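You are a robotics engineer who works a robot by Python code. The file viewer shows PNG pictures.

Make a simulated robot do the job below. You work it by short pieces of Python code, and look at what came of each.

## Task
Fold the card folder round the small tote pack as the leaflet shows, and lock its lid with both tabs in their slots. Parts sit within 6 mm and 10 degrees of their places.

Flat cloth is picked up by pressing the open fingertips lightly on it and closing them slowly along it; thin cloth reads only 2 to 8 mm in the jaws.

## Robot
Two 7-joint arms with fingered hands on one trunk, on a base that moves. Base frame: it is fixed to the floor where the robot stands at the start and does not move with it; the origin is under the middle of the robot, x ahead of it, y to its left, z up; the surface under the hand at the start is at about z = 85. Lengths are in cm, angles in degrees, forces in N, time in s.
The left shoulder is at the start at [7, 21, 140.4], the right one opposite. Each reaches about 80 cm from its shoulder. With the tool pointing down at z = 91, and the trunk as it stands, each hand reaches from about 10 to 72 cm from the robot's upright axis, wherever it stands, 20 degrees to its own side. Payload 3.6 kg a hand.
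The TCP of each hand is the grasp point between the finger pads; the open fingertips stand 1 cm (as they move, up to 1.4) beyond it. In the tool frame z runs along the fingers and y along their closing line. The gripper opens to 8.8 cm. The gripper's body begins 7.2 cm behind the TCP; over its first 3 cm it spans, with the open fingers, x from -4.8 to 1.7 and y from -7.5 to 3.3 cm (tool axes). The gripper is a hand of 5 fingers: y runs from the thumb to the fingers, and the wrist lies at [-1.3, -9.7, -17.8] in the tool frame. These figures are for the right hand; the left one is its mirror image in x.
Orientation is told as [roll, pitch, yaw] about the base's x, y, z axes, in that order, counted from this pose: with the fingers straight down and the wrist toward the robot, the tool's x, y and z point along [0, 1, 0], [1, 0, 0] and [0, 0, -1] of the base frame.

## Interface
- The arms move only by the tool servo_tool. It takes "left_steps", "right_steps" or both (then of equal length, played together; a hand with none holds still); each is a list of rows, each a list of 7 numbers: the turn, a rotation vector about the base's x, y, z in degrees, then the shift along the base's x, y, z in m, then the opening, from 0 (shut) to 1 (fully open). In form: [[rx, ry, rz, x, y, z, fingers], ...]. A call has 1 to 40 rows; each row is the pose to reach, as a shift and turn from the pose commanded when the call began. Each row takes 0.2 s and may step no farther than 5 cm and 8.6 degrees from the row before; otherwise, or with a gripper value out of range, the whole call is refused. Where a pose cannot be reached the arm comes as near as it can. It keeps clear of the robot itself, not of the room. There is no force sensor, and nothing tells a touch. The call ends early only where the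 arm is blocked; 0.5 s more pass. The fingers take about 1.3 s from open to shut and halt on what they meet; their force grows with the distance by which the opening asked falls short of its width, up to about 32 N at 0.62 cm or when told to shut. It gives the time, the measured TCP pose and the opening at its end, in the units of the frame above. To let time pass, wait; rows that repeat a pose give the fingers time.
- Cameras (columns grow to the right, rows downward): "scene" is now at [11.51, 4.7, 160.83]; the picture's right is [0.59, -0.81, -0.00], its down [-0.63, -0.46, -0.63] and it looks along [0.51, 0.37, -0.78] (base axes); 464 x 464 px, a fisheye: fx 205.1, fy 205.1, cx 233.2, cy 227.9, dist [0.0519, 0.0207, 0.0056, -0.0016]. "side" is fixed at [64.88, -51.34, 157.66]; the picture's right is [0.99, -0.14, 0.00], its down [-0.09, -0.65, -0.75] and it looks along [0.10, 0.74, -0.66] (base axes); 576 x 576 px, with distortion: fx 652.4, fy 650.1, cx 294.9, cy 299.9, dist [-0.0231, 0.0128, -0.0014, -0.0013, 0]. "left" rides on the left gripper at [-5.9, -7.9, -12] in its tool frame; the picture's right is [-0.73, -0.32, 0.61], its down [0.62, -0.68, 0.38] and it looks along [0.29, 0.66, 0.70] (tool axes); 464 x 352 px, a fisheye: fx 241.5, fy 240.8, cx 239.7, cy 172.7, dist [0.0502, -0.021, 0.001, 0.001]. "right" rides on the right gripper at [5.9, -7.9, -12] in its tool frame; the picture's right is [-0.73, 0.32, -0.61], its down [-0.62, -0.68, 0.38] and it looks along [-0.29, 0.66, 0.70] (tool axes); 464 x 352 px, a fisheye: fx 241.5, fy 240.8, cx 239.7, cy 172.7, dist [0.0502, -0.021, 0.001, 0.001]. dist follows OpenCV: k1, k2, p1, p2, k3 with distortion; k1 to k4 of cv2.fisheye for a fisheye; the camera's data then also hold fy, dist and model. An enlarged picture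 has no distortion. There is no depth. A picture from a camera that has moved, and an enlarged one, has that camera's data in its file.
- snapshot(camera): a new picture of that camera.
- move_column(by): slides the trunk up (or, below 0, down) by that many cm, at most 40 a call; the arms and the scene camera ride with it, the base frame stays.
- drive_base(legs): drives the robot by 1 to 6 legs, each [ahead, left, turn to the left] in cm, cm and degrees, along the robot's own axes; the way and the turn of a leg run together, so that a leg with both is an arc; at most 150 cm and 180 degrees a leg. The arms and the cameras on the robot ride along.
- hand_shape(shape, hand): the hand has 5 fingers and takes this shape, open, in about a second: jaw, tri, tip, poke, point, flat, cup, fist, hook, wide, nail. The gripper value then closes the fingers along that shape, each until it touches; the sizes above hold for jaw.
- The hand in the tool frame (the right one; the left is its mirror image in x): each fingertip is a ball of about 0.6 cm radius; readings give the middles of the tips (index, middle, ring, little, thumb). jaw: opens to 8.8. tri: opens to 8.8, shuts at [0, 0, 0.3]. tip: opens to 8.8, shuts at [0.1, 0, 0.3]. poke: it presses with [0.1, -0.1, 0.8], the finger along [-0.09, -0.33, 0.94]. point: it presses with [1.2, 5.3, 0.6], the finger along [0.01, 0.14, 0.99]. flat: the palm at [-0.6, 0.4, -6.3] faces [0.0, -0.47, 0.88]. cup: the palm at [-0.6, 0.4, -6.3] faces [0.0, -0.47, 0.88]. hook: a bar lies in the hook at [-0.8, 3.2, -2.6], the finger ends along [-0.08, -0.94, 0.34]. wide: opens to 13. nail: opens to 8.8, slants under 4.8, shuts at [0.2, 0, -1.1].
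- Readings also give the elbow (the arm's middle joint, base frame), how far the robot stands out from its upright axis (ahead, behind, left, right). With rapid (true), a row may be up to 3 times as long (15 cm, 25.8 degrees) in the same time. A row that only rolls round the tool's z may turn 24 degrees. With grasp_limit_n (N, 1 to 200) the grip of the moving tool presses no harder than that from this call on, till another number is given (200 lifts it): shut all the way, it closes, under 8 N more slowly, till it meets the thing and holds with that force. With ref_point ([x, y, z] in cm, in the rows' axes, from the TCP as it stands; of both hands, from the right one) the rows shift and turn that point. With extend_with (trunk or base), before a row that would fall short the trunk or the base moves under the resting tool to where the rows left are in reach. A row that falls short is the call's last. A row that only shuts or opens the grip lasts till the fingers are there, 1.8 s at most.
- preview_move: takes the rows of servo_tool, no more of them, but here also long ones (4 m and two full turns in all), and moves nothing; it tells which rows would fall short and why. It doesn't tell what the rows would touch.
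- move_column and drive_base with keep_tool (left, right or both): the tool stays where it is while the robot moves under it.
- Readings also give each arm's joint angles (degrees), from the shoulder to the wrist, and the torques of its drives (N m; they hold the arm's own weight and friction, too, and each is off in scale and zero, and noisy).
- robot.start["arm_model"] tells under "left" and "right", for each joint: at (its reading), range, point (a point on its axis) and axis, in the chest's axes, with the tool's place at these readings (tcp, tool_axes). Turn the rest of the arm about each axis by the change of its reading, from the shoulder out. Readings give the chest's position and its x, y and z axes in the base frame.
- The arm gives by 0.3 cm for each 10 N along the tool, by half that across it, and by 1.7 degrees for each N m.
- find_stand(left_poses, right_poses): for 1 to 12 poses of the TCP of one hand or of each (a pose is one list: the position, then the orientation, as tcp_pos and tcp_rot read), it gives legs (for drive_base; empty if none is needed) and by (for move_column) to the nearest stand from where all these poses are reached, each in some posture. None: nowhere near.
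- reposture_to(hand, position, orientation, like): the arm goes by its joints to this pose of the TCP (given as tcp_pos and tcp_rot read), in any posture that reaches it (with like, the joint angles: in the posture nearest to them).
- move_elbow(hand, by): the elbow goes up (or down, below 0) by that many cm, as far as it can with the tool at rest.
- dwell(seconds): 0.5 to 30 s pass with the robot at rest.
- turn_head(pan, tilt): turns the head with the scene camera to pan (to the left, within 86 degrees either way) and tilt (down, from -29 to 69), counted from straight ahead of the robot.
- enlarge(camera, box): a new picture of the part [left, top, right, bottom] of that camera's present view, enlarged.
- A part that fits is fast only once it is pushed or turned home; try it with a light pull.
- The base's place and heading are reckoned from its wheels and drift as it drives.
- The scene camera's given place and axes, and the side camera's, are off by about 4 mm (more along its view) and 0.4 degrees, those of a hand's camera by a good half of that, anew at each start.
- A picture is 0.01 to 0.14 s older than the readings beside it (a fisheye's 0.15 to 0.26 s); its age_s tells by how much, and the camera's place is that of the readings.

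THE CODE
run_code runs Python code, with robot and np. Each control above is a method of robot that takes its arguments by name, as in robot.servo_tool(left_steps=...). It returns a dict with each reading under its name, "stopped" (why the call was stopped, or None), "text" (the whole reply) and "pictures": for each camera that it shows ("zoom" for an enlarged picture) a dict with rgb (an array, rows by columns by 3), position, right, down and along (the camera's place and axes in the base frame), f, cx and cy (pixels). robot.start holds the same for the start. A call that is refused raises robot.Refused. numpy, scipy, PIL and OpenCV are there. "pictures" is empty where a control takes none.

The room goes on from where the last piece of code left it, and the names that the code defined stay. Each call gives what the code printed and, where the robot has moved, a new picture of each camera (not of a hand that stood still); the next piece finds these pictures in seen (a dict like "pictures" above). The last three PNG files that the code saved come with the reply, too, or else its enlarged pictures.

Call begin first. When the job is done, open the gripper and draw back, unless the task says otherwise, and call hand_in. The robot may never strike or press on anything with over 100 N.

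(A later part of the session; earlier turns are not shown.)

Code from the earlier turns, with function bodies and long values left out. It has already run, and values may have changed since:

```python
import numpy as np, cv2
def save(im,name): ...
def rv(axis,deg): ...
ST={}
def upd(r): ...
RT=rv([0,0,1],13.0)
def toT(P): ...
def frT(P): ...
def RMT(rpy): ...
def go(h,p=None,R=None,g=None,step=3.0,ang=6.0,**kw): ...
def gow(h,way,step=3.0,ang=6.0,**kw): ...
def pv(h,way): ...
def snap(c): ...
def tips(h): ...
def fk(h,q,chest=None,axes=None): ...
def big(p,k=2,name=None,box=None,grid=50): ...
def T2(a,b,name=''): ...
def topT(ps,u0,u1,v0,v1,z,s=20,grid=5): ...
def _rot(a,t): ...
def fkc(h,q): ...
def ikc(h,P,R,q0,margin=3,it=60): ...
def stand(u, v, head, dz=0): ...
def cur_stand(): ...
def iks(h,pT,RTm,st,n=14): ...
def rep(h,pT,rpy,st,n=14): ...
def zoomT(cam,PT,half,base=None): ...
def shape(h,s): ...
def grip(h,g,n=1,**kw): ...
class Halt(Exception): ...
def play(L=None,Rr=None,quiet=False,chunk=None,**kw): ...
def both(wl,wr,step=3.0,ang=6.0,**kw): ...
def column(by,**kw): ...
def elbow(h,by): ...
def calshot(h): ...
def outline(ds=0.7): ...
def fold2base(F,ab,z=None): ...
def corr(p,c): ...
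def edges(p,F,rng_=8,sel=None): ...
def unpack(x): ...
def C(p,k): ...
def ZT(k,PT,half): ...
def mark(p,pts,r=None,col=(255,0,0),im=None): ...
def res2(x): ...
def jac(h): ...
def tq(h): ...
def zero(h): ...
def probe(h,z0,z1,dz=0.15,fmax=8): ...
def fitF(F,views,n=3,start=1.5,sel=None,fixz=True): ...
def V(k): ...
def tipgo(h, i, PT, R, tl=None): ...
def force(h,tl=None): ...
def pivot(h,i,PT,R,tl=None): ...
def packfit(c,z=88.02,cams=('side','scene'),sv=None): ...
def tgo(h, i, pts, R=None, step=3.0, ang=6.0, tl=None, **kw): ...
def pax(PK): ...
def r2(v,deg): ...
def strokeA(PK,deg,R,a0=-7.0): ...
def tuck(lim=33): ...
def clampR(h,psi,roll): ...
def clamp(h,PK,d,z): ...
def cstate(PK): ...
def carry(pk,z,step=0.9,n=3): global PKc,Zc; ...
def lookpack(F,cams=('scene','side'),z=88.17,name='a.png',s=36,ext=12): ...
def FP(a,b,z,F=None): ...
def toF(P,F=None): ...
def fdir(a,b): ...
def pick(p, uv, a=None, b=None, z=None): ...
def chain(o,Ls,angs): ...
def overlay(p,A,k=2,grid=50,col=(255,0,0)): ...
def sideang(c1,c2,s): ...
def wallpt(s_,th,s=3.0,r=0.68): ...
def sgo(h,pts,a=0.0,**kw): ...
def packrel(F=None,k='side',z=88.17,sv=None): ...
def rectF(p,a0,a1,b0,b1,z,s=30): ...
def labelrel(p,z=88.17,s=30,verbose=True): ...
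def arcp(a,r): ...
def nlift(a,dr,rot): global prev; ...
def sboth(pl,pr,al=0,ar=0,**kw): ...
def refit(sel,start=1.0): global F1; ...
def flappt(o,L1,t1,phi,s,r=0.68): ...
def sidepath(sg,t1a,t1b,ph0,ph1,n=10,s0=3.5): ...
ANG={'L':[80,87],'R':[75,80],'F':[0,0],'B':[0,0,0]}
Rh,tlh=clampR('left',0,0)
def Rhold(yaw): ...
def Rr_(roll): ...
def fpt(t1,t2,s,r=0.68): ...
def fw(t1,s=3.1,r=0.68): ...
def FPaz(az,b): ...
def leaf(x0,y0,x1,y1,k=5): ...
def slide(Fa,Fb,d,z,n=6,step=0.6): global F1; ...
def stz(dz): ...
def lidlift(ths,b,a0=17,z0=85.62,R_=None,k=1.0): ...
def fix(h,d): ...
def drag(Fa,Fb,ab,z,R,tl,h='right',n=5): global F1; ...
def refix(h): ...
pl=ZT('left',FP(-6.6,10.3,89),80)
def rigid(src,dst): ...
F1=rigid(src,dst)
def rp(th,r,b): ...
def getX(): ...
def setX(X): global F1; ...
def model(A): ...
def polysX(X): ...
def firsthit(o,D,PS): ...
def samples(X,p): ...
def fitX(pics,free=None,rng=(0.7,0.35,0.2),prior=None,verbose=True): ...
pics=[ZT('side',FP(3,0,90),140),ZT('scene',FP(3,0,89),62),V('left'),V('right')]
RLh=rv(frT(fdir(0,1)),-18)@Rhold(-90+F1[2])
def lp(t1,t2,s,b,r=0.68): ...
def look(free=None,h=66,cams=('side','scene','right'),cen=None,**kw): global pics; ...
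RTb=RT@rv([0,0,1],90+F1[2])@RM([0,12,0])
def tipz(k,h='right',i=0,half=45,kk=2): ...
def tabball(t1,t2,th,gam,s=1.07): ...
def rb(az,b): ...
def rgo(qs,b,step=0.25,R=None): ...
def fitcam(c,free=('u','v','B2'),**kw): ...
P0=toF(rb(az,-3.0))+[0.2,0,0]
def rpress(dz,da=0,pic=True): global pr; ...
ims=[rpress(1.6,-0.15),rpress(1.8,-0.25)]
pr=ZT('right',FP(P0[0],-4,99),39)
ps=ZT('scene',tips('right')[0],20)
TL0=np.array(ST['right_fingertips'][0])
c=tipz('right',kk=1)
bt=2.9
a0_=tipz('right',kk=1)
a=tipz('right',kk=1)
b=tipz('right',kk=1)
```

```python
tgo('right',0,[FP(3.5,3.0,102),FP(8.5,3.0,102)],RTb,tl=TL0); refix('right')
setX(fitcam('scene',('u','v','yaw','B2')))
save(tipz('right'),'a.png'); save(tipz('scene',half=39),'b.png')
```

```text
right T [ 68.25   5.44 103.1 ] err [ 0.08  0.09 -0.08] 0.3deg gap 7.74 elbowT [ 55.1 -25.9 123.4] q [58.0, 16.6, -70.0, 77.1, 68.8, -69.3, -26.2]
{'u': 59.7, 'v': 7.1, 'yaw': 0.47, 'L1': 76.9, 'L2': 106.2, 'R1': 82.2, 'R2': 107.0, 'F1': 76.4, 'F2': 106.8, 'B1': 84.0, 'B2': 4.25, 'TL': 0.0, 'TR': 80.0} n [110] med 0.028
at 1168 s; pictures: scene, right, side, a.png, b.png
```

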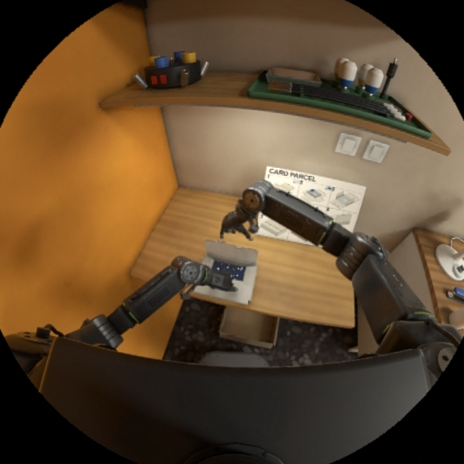

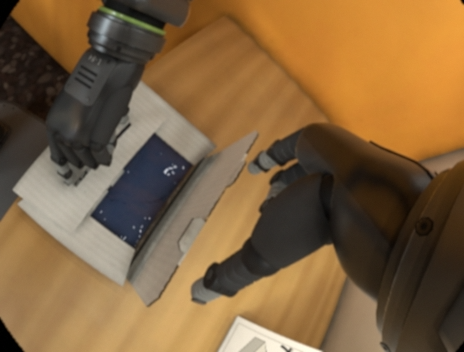

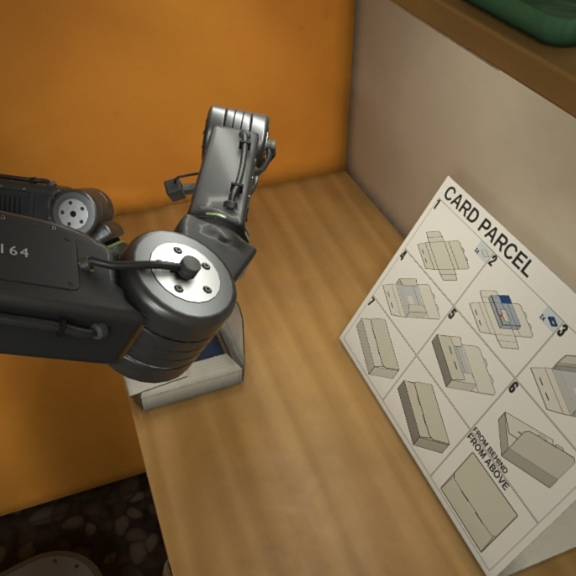

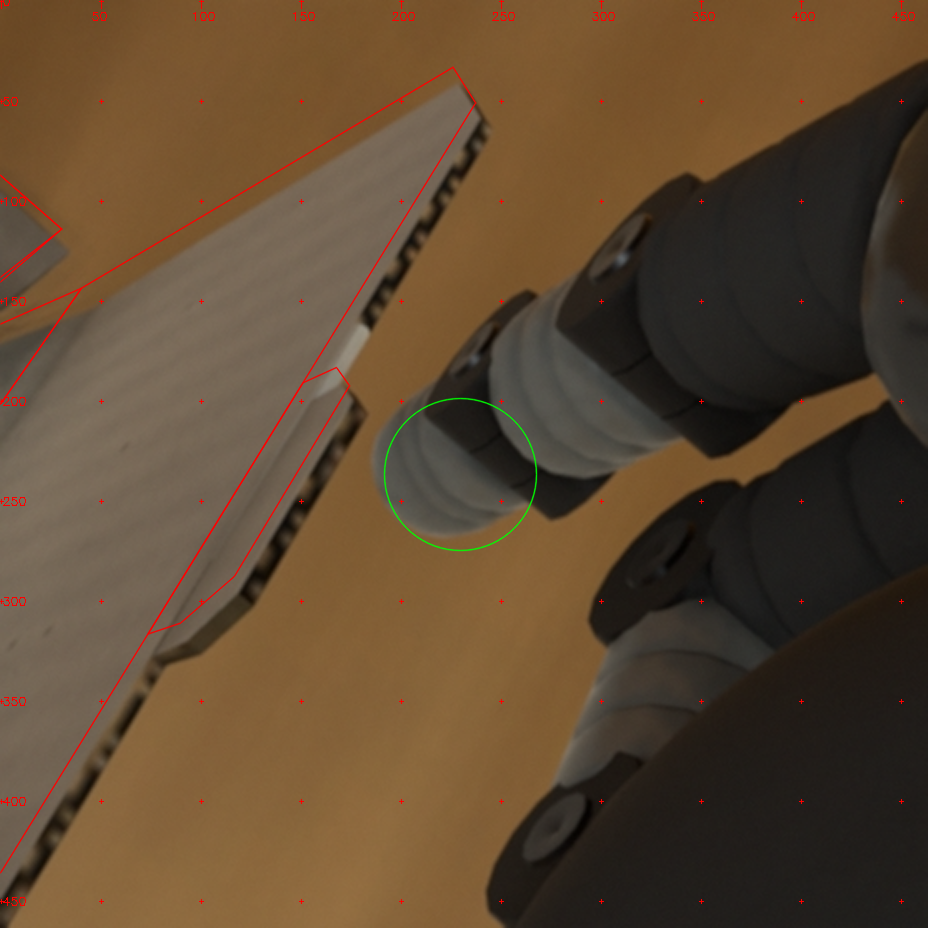

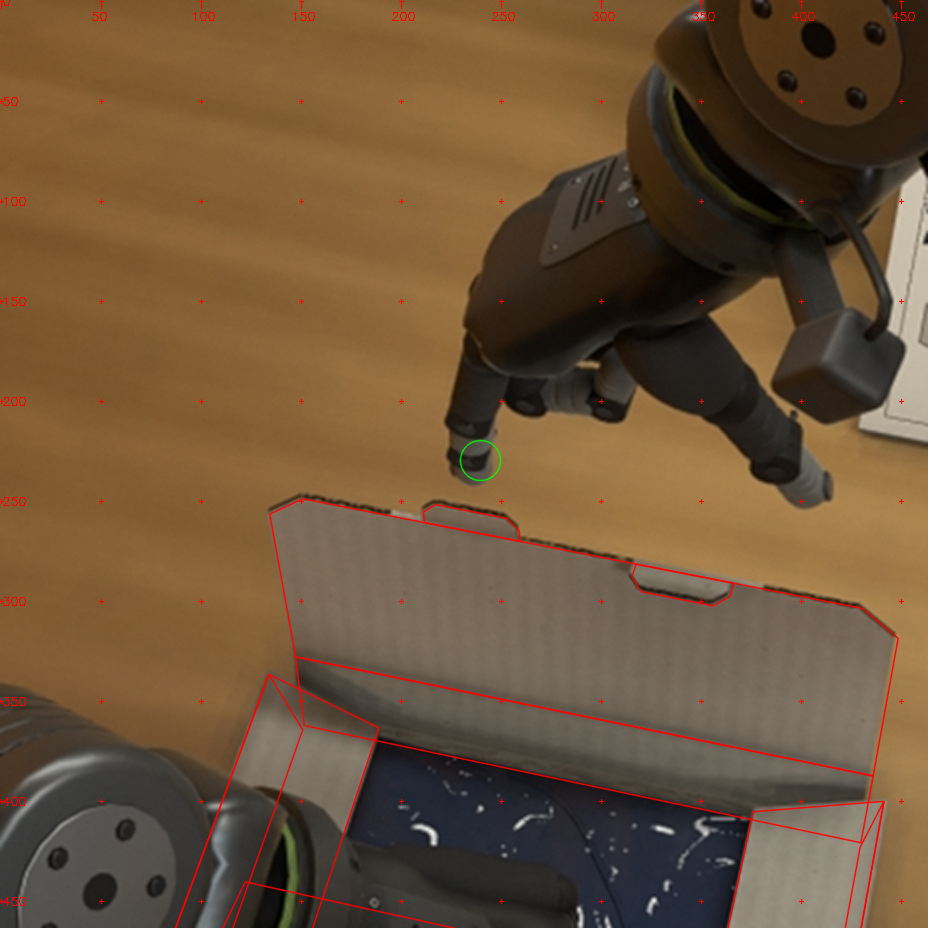

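```python
bt=2.9
tgo('right',0,[rb(tabball(80,0,0,85),bt)+[0,0,2.2],rb(tabball(80,0,0,85),bt)],RTb,tl=TL0,step=1,quiet=True); zero('right')
rgo([(86,2,2,85),(93,4,4,85),(94,10,8,85),(94,17,12,84)],bt,step=0.6); a=tipz('right',kk=1)
dz=toF(tips('right')[0])[2]-toF(rb(tabball(94,17,12,84),bt))[2]; print(dz)
tgo('right',0,[FP(a_,bt,z_) for a_,z_ in((3.6,99.22),(3.3,99.0),(3.1,98.75))],RTb,tl=TL0,step=0.2,quiet=True); print(force('right',0),toF(tips('right')[0]).round(2)); b=tipz('right',kk=1)
save(np.hstack([a,b]),'a.png'); save(tipz('scene',half=39),'b.png')
```

```text
(94, 17, 12, 84) F [-0.7 -0.1 -0.8] [ 3.95  2.9  99.38] cmd [ 3.97  2.9  99.3 ]
0.07759569840668235
[-0.7  0.8 -2.6] [ 3.13  1.95 98.79]
at 1179 s; pictures: scene, right, side, a.png, b.png
```

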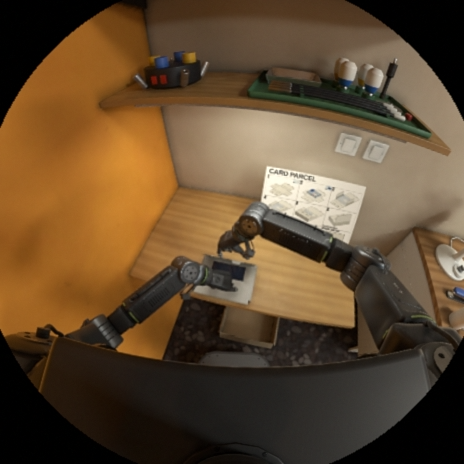

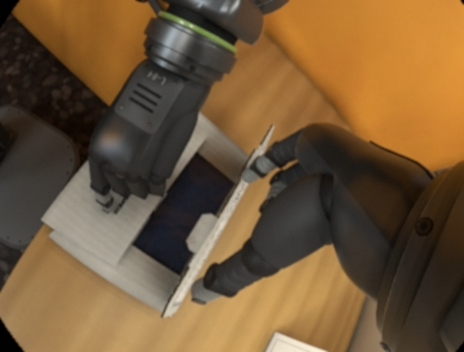

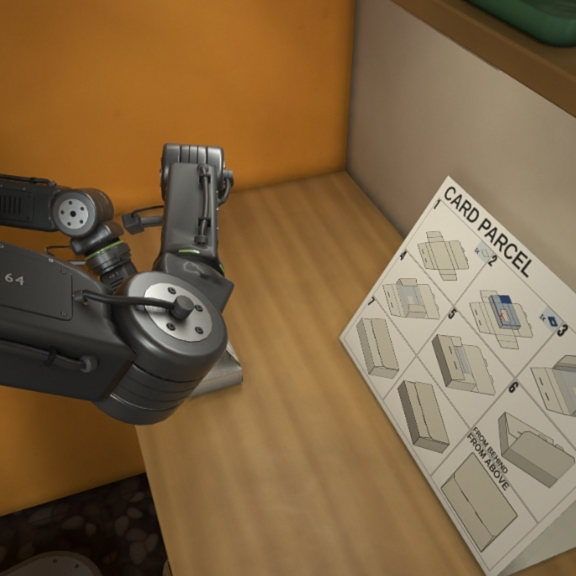

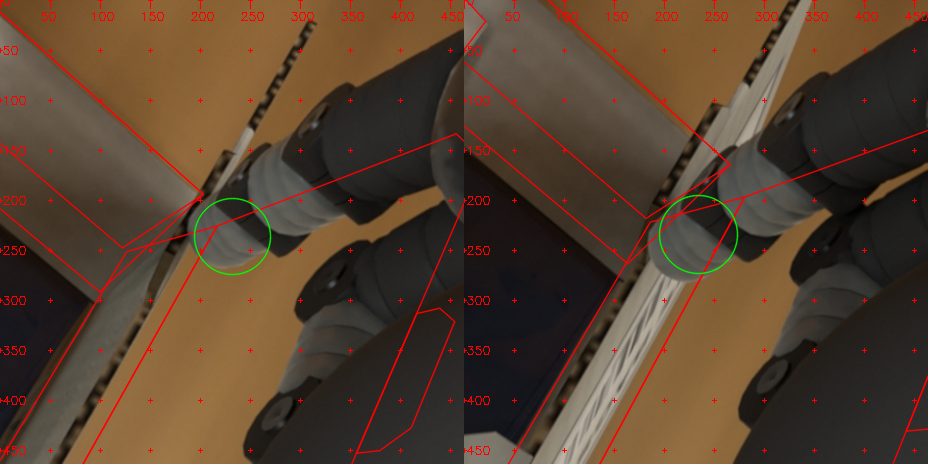

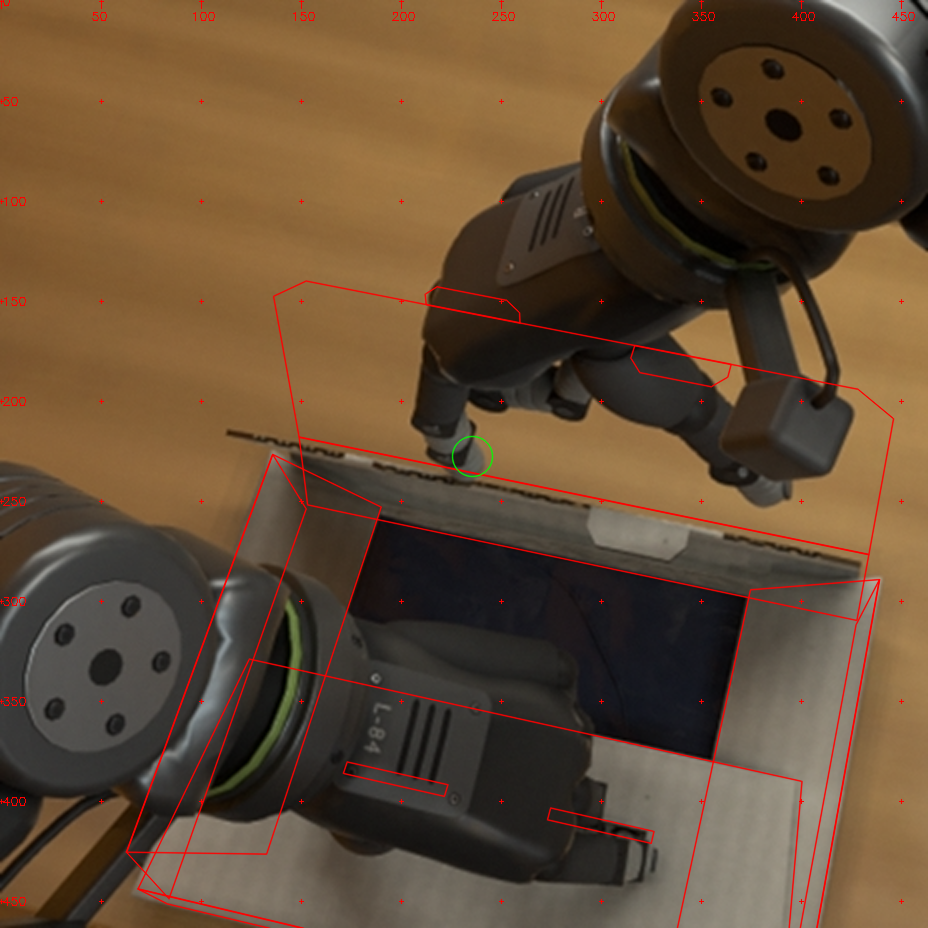

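```python
tgo('right',0,[FP(4.5,2.9,99.4),FP(7,2.9,100.0),FP(10,2.9,101.5),FP(11,-6,103)],RTb,tl=TL0,step=0.8)
grip('right',0.8); grip('right',1.0); TL0=np.array(ST['right_fingertips'][0])
tgo('left',0,[FP(-3.8,-0.2,89.8),FP(-4.0,-0.2,92),FP(-4.5,-0.2,97)],RLh,tl=tlh,step=1); refix('left')
grip('left',0.8); grip('left',1.0)
ANG.update(B=[82,14,0,80],F=[73,90],L=[79,92],R=[80,90])
look(cams=('scene','right'),rng=(1.5,0.8,0.4,0.25))
save(overlay(pics[1],ANG,2),'a.png'); save(overlay(pics[0],ANG,2),'b.png')
RLs=rv(frT(fdir(0,1)),-50)@Rhold(-90+F1[2]); print((np.array(ST['left_fingertips'])@(RT.T@RLs).T).round(1)); rep('left',FP(6,4,97.5),RT.T@RLs,cur_stand())
```

```text
right T [ 70.97  -3.68 104.28] err [ 0.21 -0.07  0.1 ] 0.2deg gap 7.71 elbowT [ 54.7 -33.  124.2] q [57.8, 30.0, -67.4, 83.4, 75.3, -70.4, -33.5]
left T [55.    6.8  97.39] err [-0.12 -0.04  0.13] 0.3deg gap 7.96 elbowT [ 25.7  31.5 112.5] q [13.8, 31.2, -40.8, 111.2, 56.3, -65.5, -65.0]
{'u': 59.78, 'v': 6.94, 'yaw': 0.43, 'L1': 77.7, 'L2': 90.99, 'R1': 83.92, 'R2': 95.82, 'F1': 72.64, 'F2': 84.32, 'B1': 94.21, 'B2': -4.63, 'TL': 13.92, 'TR': 77.68} n [98, 182] med 0.02
[[ 0.2 -4.8 -0.1]
 [-2.6  0.3  3.1]
 [-2.3  0.6  4.5]
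 [-2.   0.7  5.7]
 [ 0.   5.  -0.1]]
left [65.7 11.  97.5] [ 50.  -0. -90.] 14 elbow [ 24.  20. 108.] [ 35.  39. 125.] q [   3.    7.  -10.   98.   53.  -59. -117.] [  57.   44. -100.   98.   -5.   -7.    4.]
at 1203 s; pictures: scene, right, left, side, a.png, b.png
```

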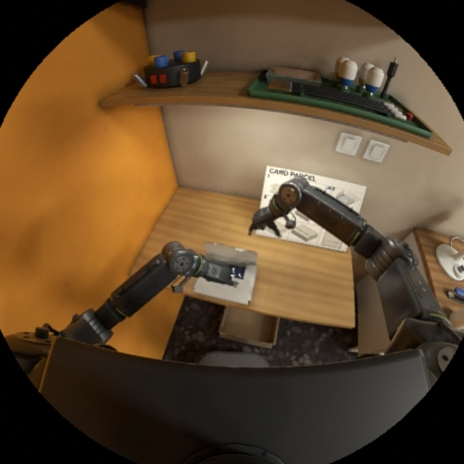

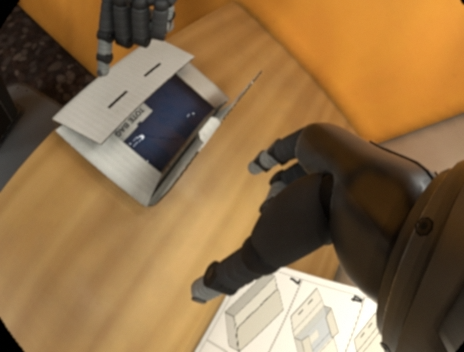

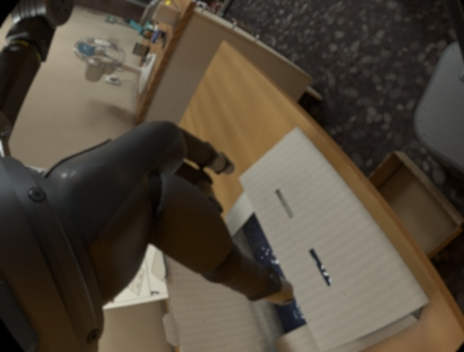

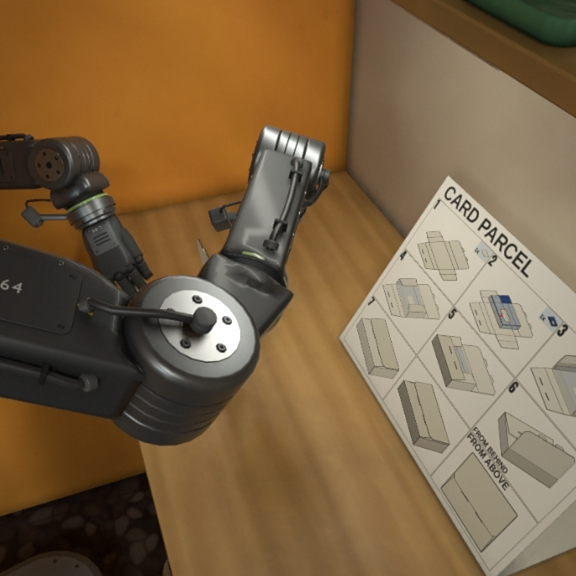

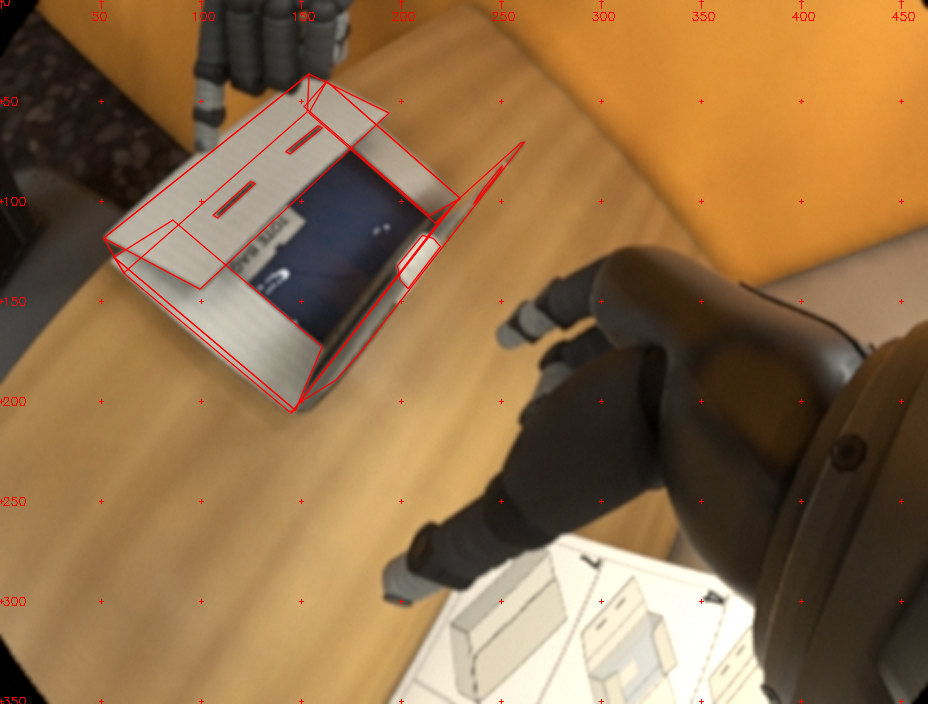

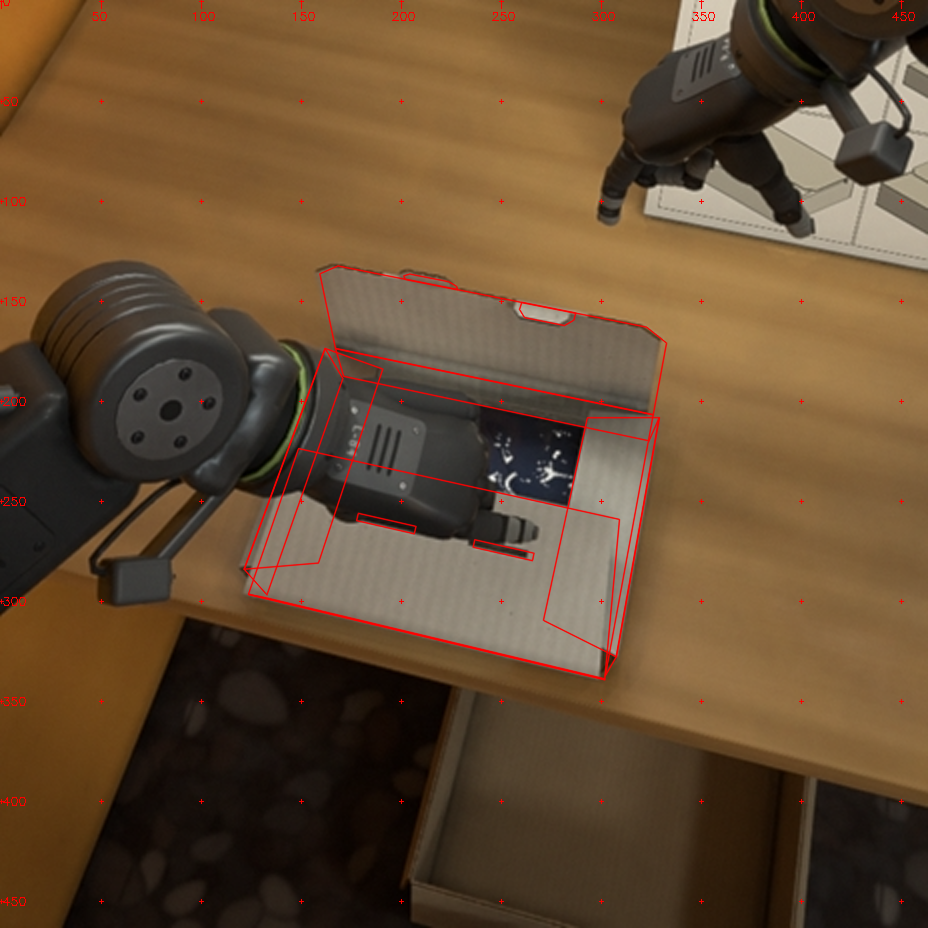

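```python
ANG['B']=[82,12,5,80]; setX(fitcam('scene',('u','v','yaw','B2')))
def hingeaz():
    B=ANG['B']; return chain(7.37,[4.05,9.5],B[:2])[-1]
H=hingeaz(); print(H)
RLs=rv(frT(fdir(0,1)),-68)@Rhold(-90+F1[2]); tll=(np.array(ST['left_fingertips'][0])+np.array(ST['left_fingertips'][4]))/2
tgo('left',0,[FP(0,3.9,100.5)],RLs,tl=tll); refix('left')
tgo('left',0,[FP(H[0]-2.5,3.9,97.7),FP(H[0]-0.7,3.9,97.7)],RLs,tl=tll,step=1); print([toF(t).round(2) for t in tips('left')])
setX(fitcam('scene',('u','v','yaw','B2'))); H=hingeaz(); print(H)
save(overlay(V('left'),ANG,2),'a.png'); save(overlay(ZT('scene',FP(6,2,96),39),ANG,2),'b.png'); save(overlay(ZT('right',FP(6,2,97),110),ANG,2),'c.png')
```

```text
{'u': 59.75, 'v': 6.91, 'yaw': 0.5, 'L1': 77.7, 'L2': 91.0, 'R1': 83.9, 'R2': 95.8, 'F1': 72.6, 'F2': 84.3, 'B1': 82.0, 'B2': 12.38, 'TL': 5.0, 'TR': 80.0} n [103] med 0.014
[ 7.20482029 98.61258682]
left T [ 59.43  10.86 100.45] err [-0.16  0.13 -0.09] 0.3deg gap 8.09 elbowT [ 16.3  32.2 112. ] q [-5.6, 35.1, -31.4, 112.6, 64.3, -19.4, -116.5]
left T [65.85 10.51 97.77] err [-0.24 -0.28  0.03] 0.3deg gap 8.09 elbowT [ 23.3  31.4 112.1] q [8.8, 31.4, -40.4, 96.2, 79.3, -16.1, -128.5]
[array([ 6.31, -1.3 , 97.75]), array([ 2.69,  3.88, 99.9 ]), array([  2.59,   4.11, 101.39]), array([  2.48,   4.23, 102.61]), array([ 6.2 ,  8.53, 97.72])]
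{'u': 59.81, 'v': 6.95, 'yaw': 0.46, 'L1': 77.7, 'L2': 91.0, 'R1': 83.9, 'R2': 95.8, 'F1': 72.6, 'F2': 84.3, 'B1': 82.0, 'B2': 12.45, 'TL': 5.0, 'TR': 80.0} n [105] med 0.019
[ 7.20482029 98.61258682]
at 1217 s; pictures: scene, left, side, a.png, b.png, c.png
```

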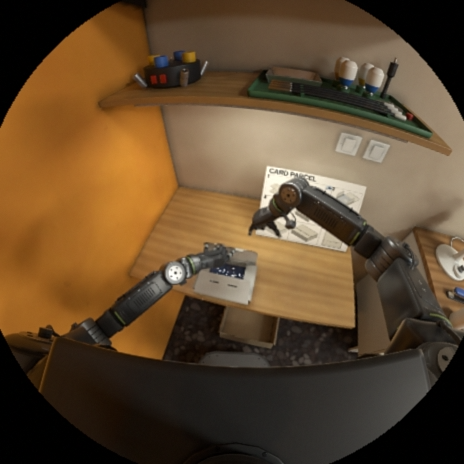

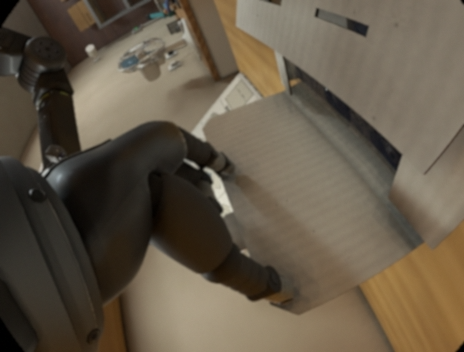

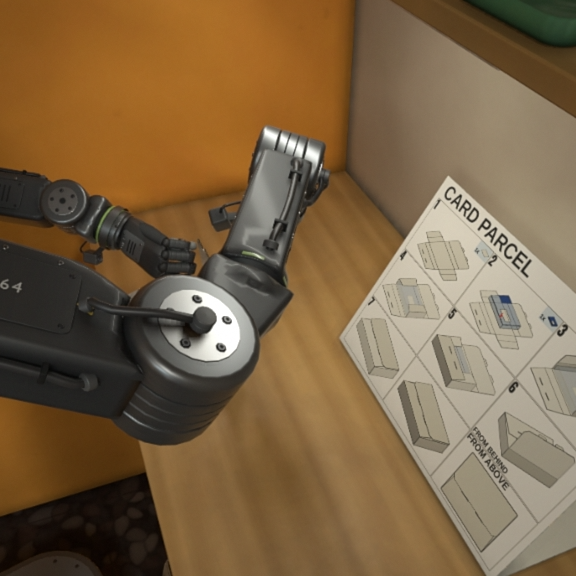

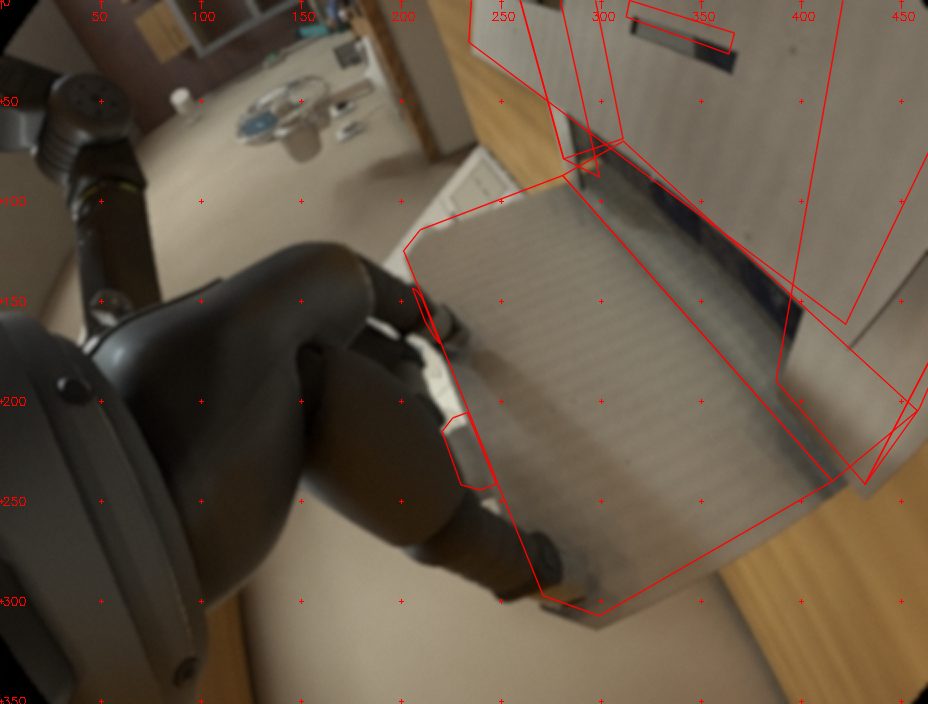

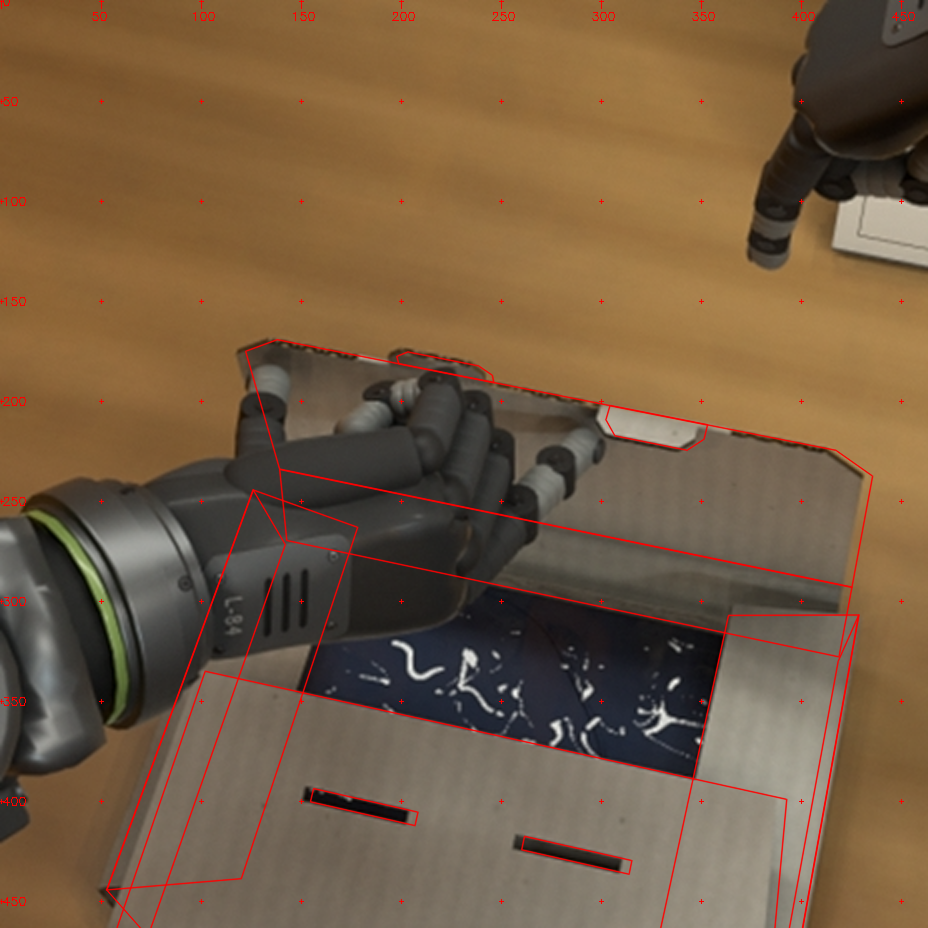

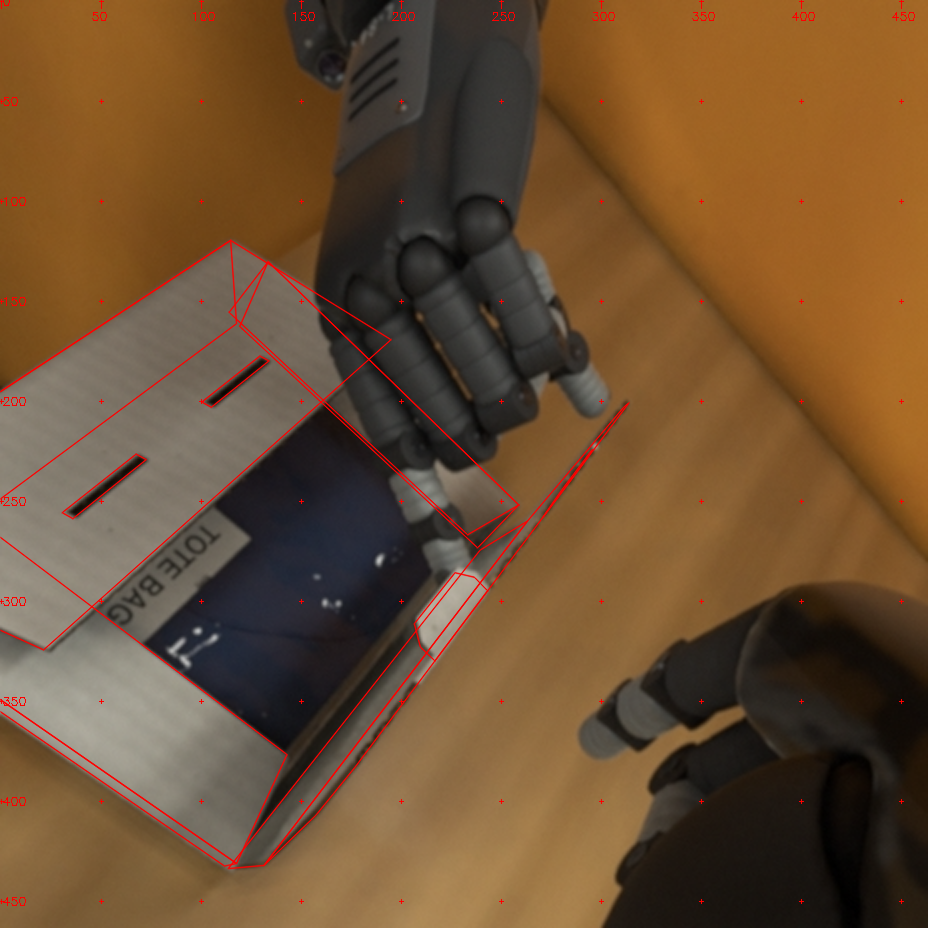

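```python
F1[1]=7.1
tgo('left',0,[FP(H[0]-0.2,4.0,97.7)],RLs,tl=tll,step=0.4); zero('left')
RTc=rv(frT(fdir(0,1)),12)@RTb
OFF=np.array([-0.2,0.0,0.0])
def face(th,s=0.8,r=0.68,phi=94.0):
    p=np.radians(phi+th); t=np.array([np.cos(p),np.sin(p)]); return H+s*t+r*np.array([t[1],-t[0]])
bt=3.3
tgo('right',0,[FP(10.5,bt,102),rb(face(0,0.85,1.6),bt)],RTc,tl=TL0,step=2); zero('right')
tgo('right',0,[rb(face(th,0.85,0.5),bt) for th in(0,15,30,45)],RTc,tl=TL0,step=0.25,quiet=True); print(force('right',0),force('left'),toF(tips('right')[0]).round(2)); a=tipz('right',kk=1)
tgo('right',0,[rb(face(th,0.8,0.5),bt) for th in(60,72,82)],RTc,tl=TL0,step=0.2,quiet=True); print(force('right',0),force('left'),toF(tips('right')[0]).round(2)); b=tipz('right',kk=1)
save(np.hstack([a,b]),'a.png'); save(big(ZT('left',FP(7,3.3,98.7),50),2),'b.png')
```

```text
left T [66.57 10.95 97.88] err [-0.09 -0.13  0.14] 0.3deg gap 8.09 elbowT [ 23.8  31.4 111.8] q [9.9, 31.3, -40.5, 95.0, 81.5, -16.4, -130.2]
right T [ 69.05   5.59 100.75] err [ 0.06 -0.13  0.  ] 0.4deg gap 8.13 elbowT [ 56.3 -22.7 125.3] q [63.7, 11.2, -78.4, 57.4, 89.4, -67.5, -37.6]
[-1.3 -0.8 -1. ] [ 1.4 -0.4 -0. ] [ 7.08  2.62 99.64]
[-0.4 -0.7 -0.9] [-1.7  1.   1.1] [ 6.84  2.43 99.36]
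at 1230 s; pictures: scene, right, left, side, a.png, b.png
```

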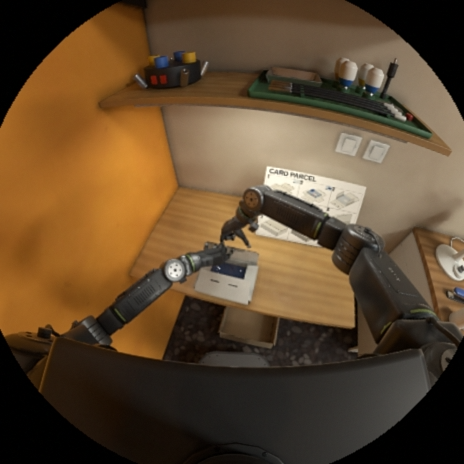

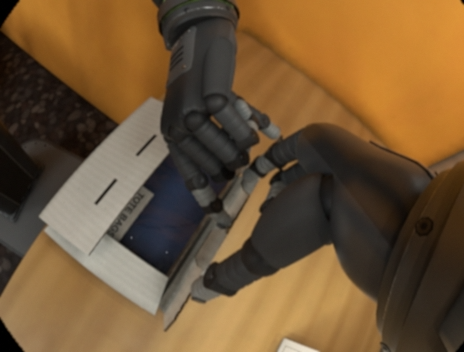

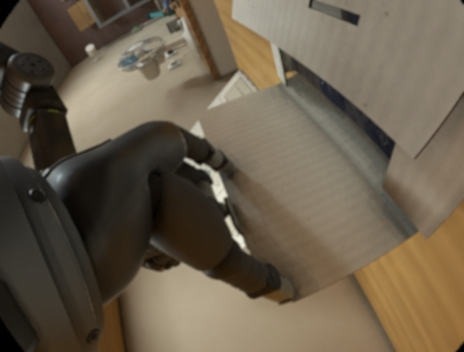

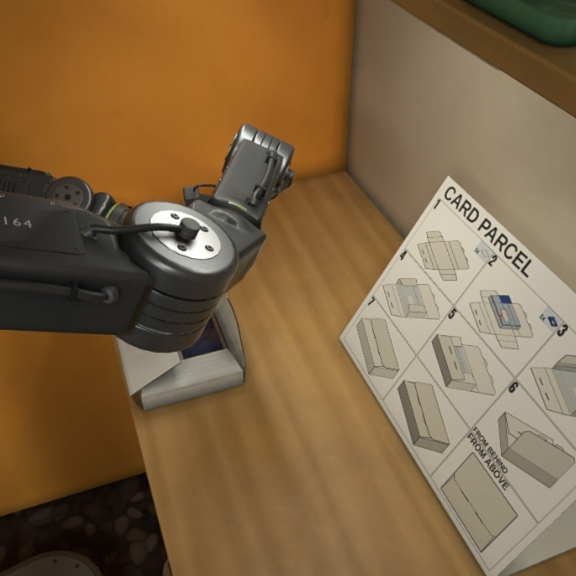

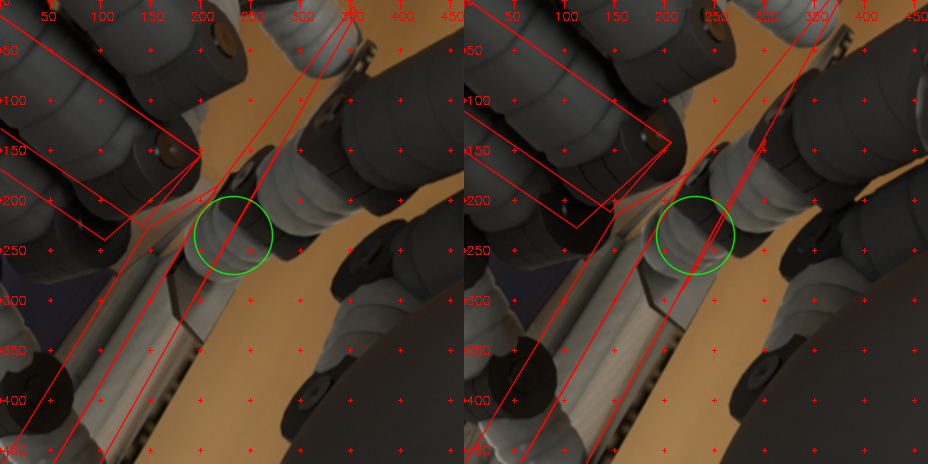

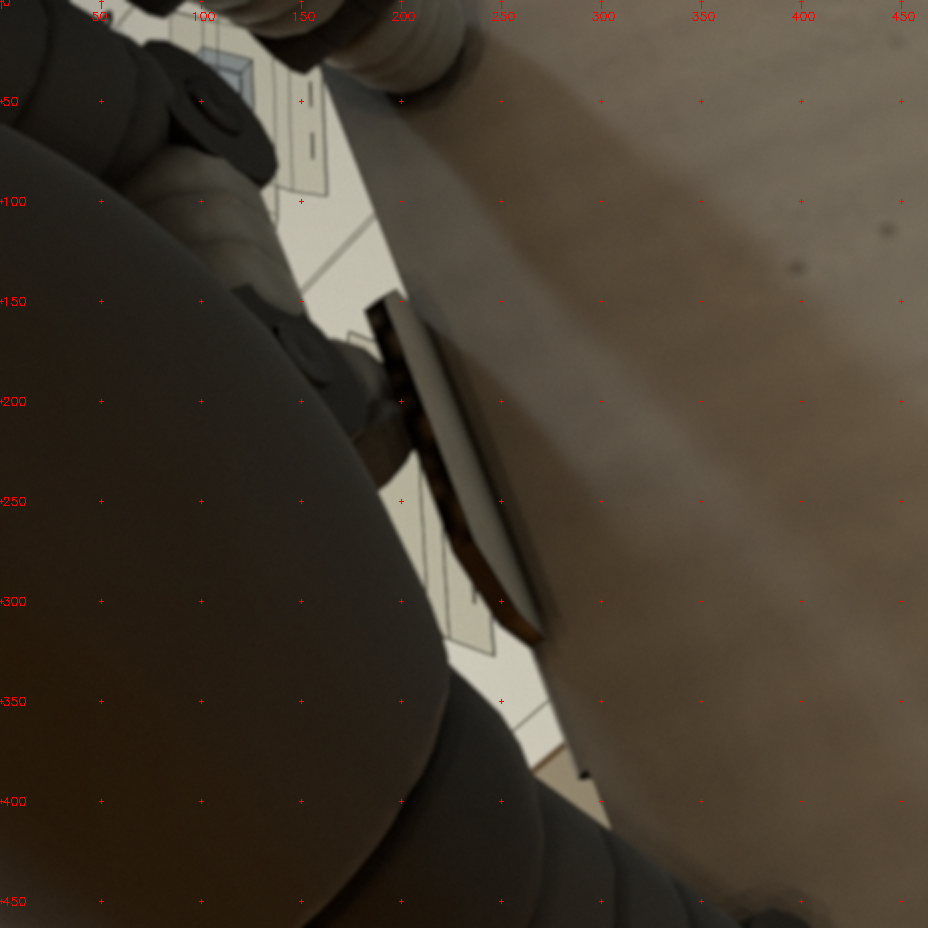

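```python
def ltab(b=3.3): 
    global pl
    pl=ZT('left',FP(H[0],b,98.7),50); return big(pl,1,grid=50)
tgo('right',0,[rb(face(th,0.78,0.5),bt) for th in(95,104,112)],RTc,tl=TL0,step=0.15,quiet=True); print(force('right',0),toF(tips('right')[0]).round(2)); a=ltab(); a2=tipz('right',kk=1)
upd(robot.dwell(seconds=1.5)); b=ltab()
tgo('right',0,[rb(face(95,0.8,0.7),bt),rb(face(80,0.8,1.6),bt)],RTc,tl=TL0,step=0.3,quiet=True); upd(robot.dwell(seconds=1)); c=ltab(); c2=tipz('right',kk=1)
save(np.hstack([a,b,c]),'a.png'); save(np.hstack([a2,c2]),'b.png'); save(big(pl,2,grid=25),'c.png')
```

```text
[ 0.2  0.2 -1.9] [ 6.29  2.49 98.76]
at 1238 s; pictures: scene, right, left, side, a.png, b.png, c.png
```

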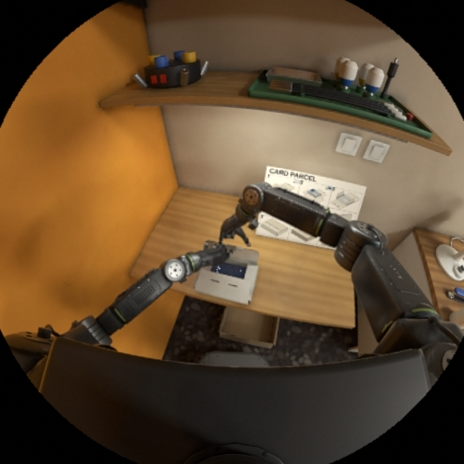

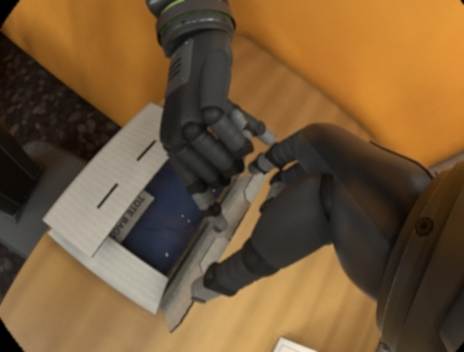

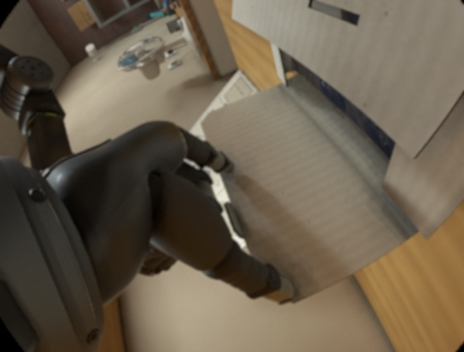

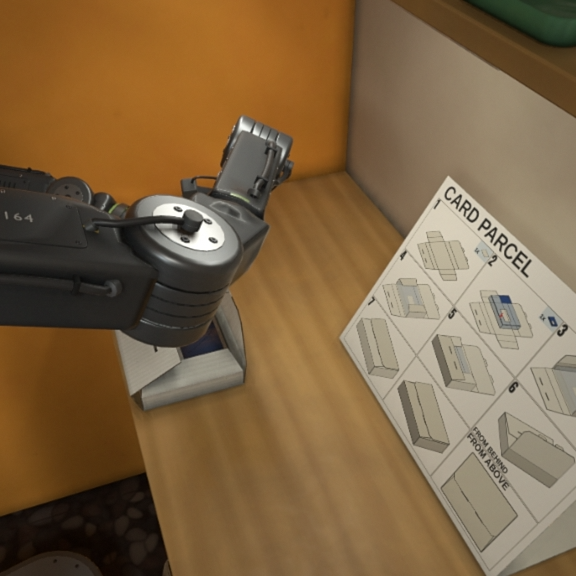

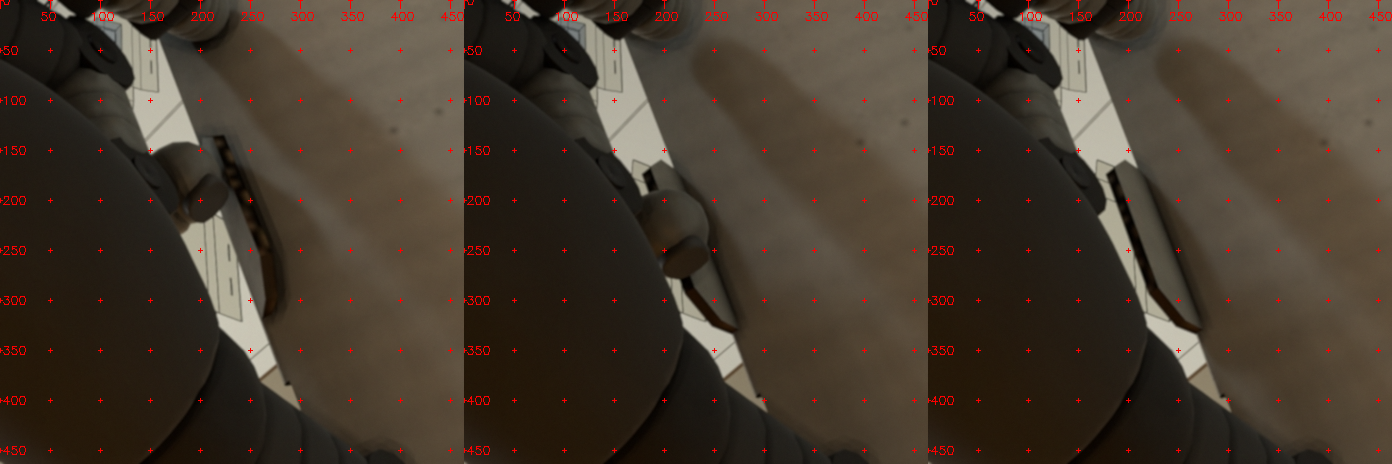

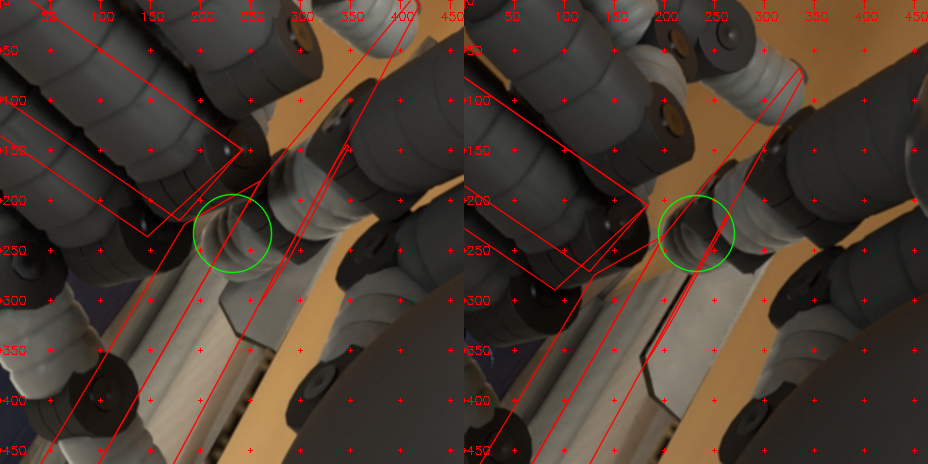

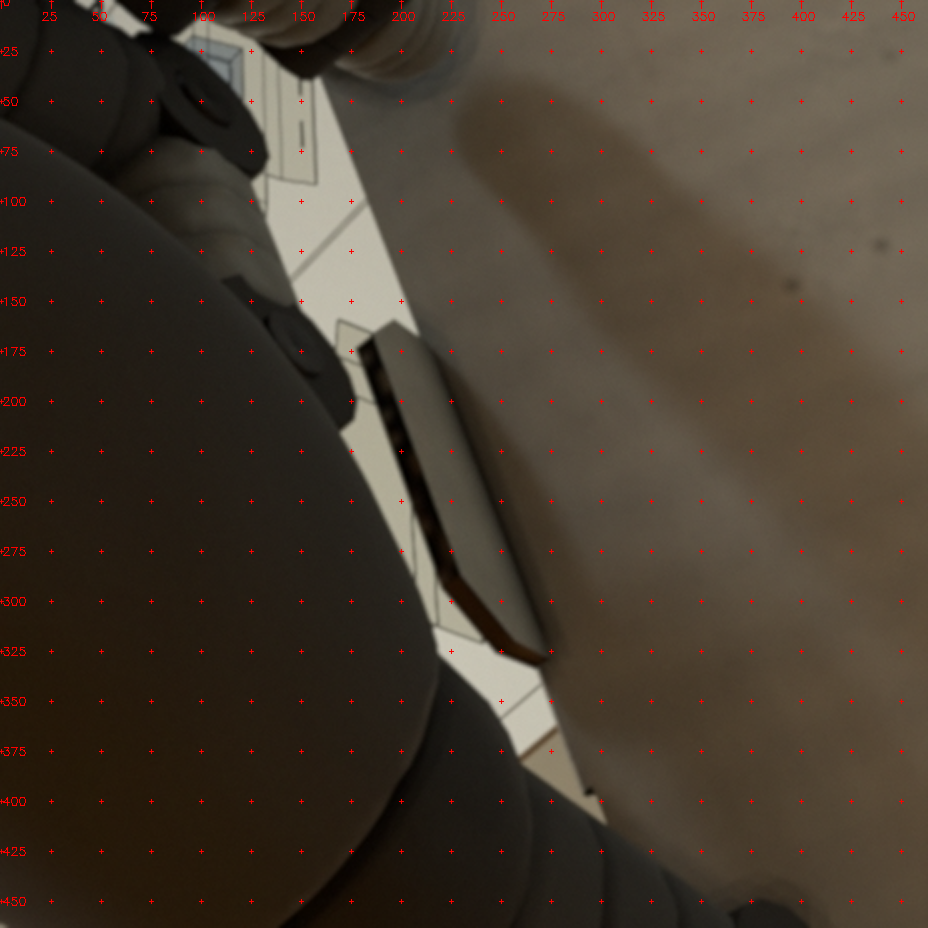

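```python
ANG['B']=[82,10,72,80]; X=fitcam('scene',('B2',)); setX(X); H=hingeaz(); print(H); Xr=fitcam('right',('u','v','B2')); Xl=fitcam('left',('u','v','B2'))
H=np.array([7.55,98.62])
tgo('right',0,[rb(face(75,0.72,1.3,91),bt),rb(face(78,0.72,0.75,91),bt)],RTc,tl=TL0,step=0.3,quiet=True); zero('right'); a2=tipz('right',kk=1)
tgo('right',0,[rb(face(th,0.68,0.45,91),bt) for th in(90,100,110,116)],RTc,tl=TL0,step=0.15,quiet=True); print(force('right',0),toF(tips('right')[0]).round(2)); a=ltab(); b2=tipz('right',kk=1)
upd(robot.dwell(seconds=1.5)); b=ltab(); c2=tipz('right',kk=1)
save(np.hstack([a,b]),'a.png'); save(np.hstack([a2,b2,c2]),'b.png')
```

```text
{'u': 59.81, 'v': 7.1, 'yaw': 0.46, 'L1': 77.7, 'L2': 91.0, 'R1': 83.9, 'R2': 95.8, 'F1': 72.6, 'F2': 84.3, 'B1': 82.0, 'B2': 8.24, 'TL': 72.0, 'TR': 80.0} n [67] med 0.159
[ 7.90048987 98.6405278 ]
{'u': 60.07, 'v': 6.38, 'yaw': 0.46, 'L1': 77.7, 'L2': 91.0, 'R1': 83.9, 'R2': 95.8, 'F1': 72.6, 'F2': 84.3, 'B1': 82.0, 'B2': 8.5, 'TL': 72.0, 'TR': 80.0} n [122] med 0.099
{'u': 60.67, 'v': 6.29, 'yaw': 0.46, 'L1': 77.7, 'L2': 91.0, 'R1': 83.9, 'R2': 95.8, 'F1': 72.6, 'F2': 84.3, 'B1': 82.0, 'B2': 15.54, 'TL': 72.0, 'TR': 80.0} n [48] med 0.083
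[-0.2 -0.8 -1.1] [ 6.8   3.18 98.87]
at 1245 s; pictures: scene, right, side, a.png, b.png
```

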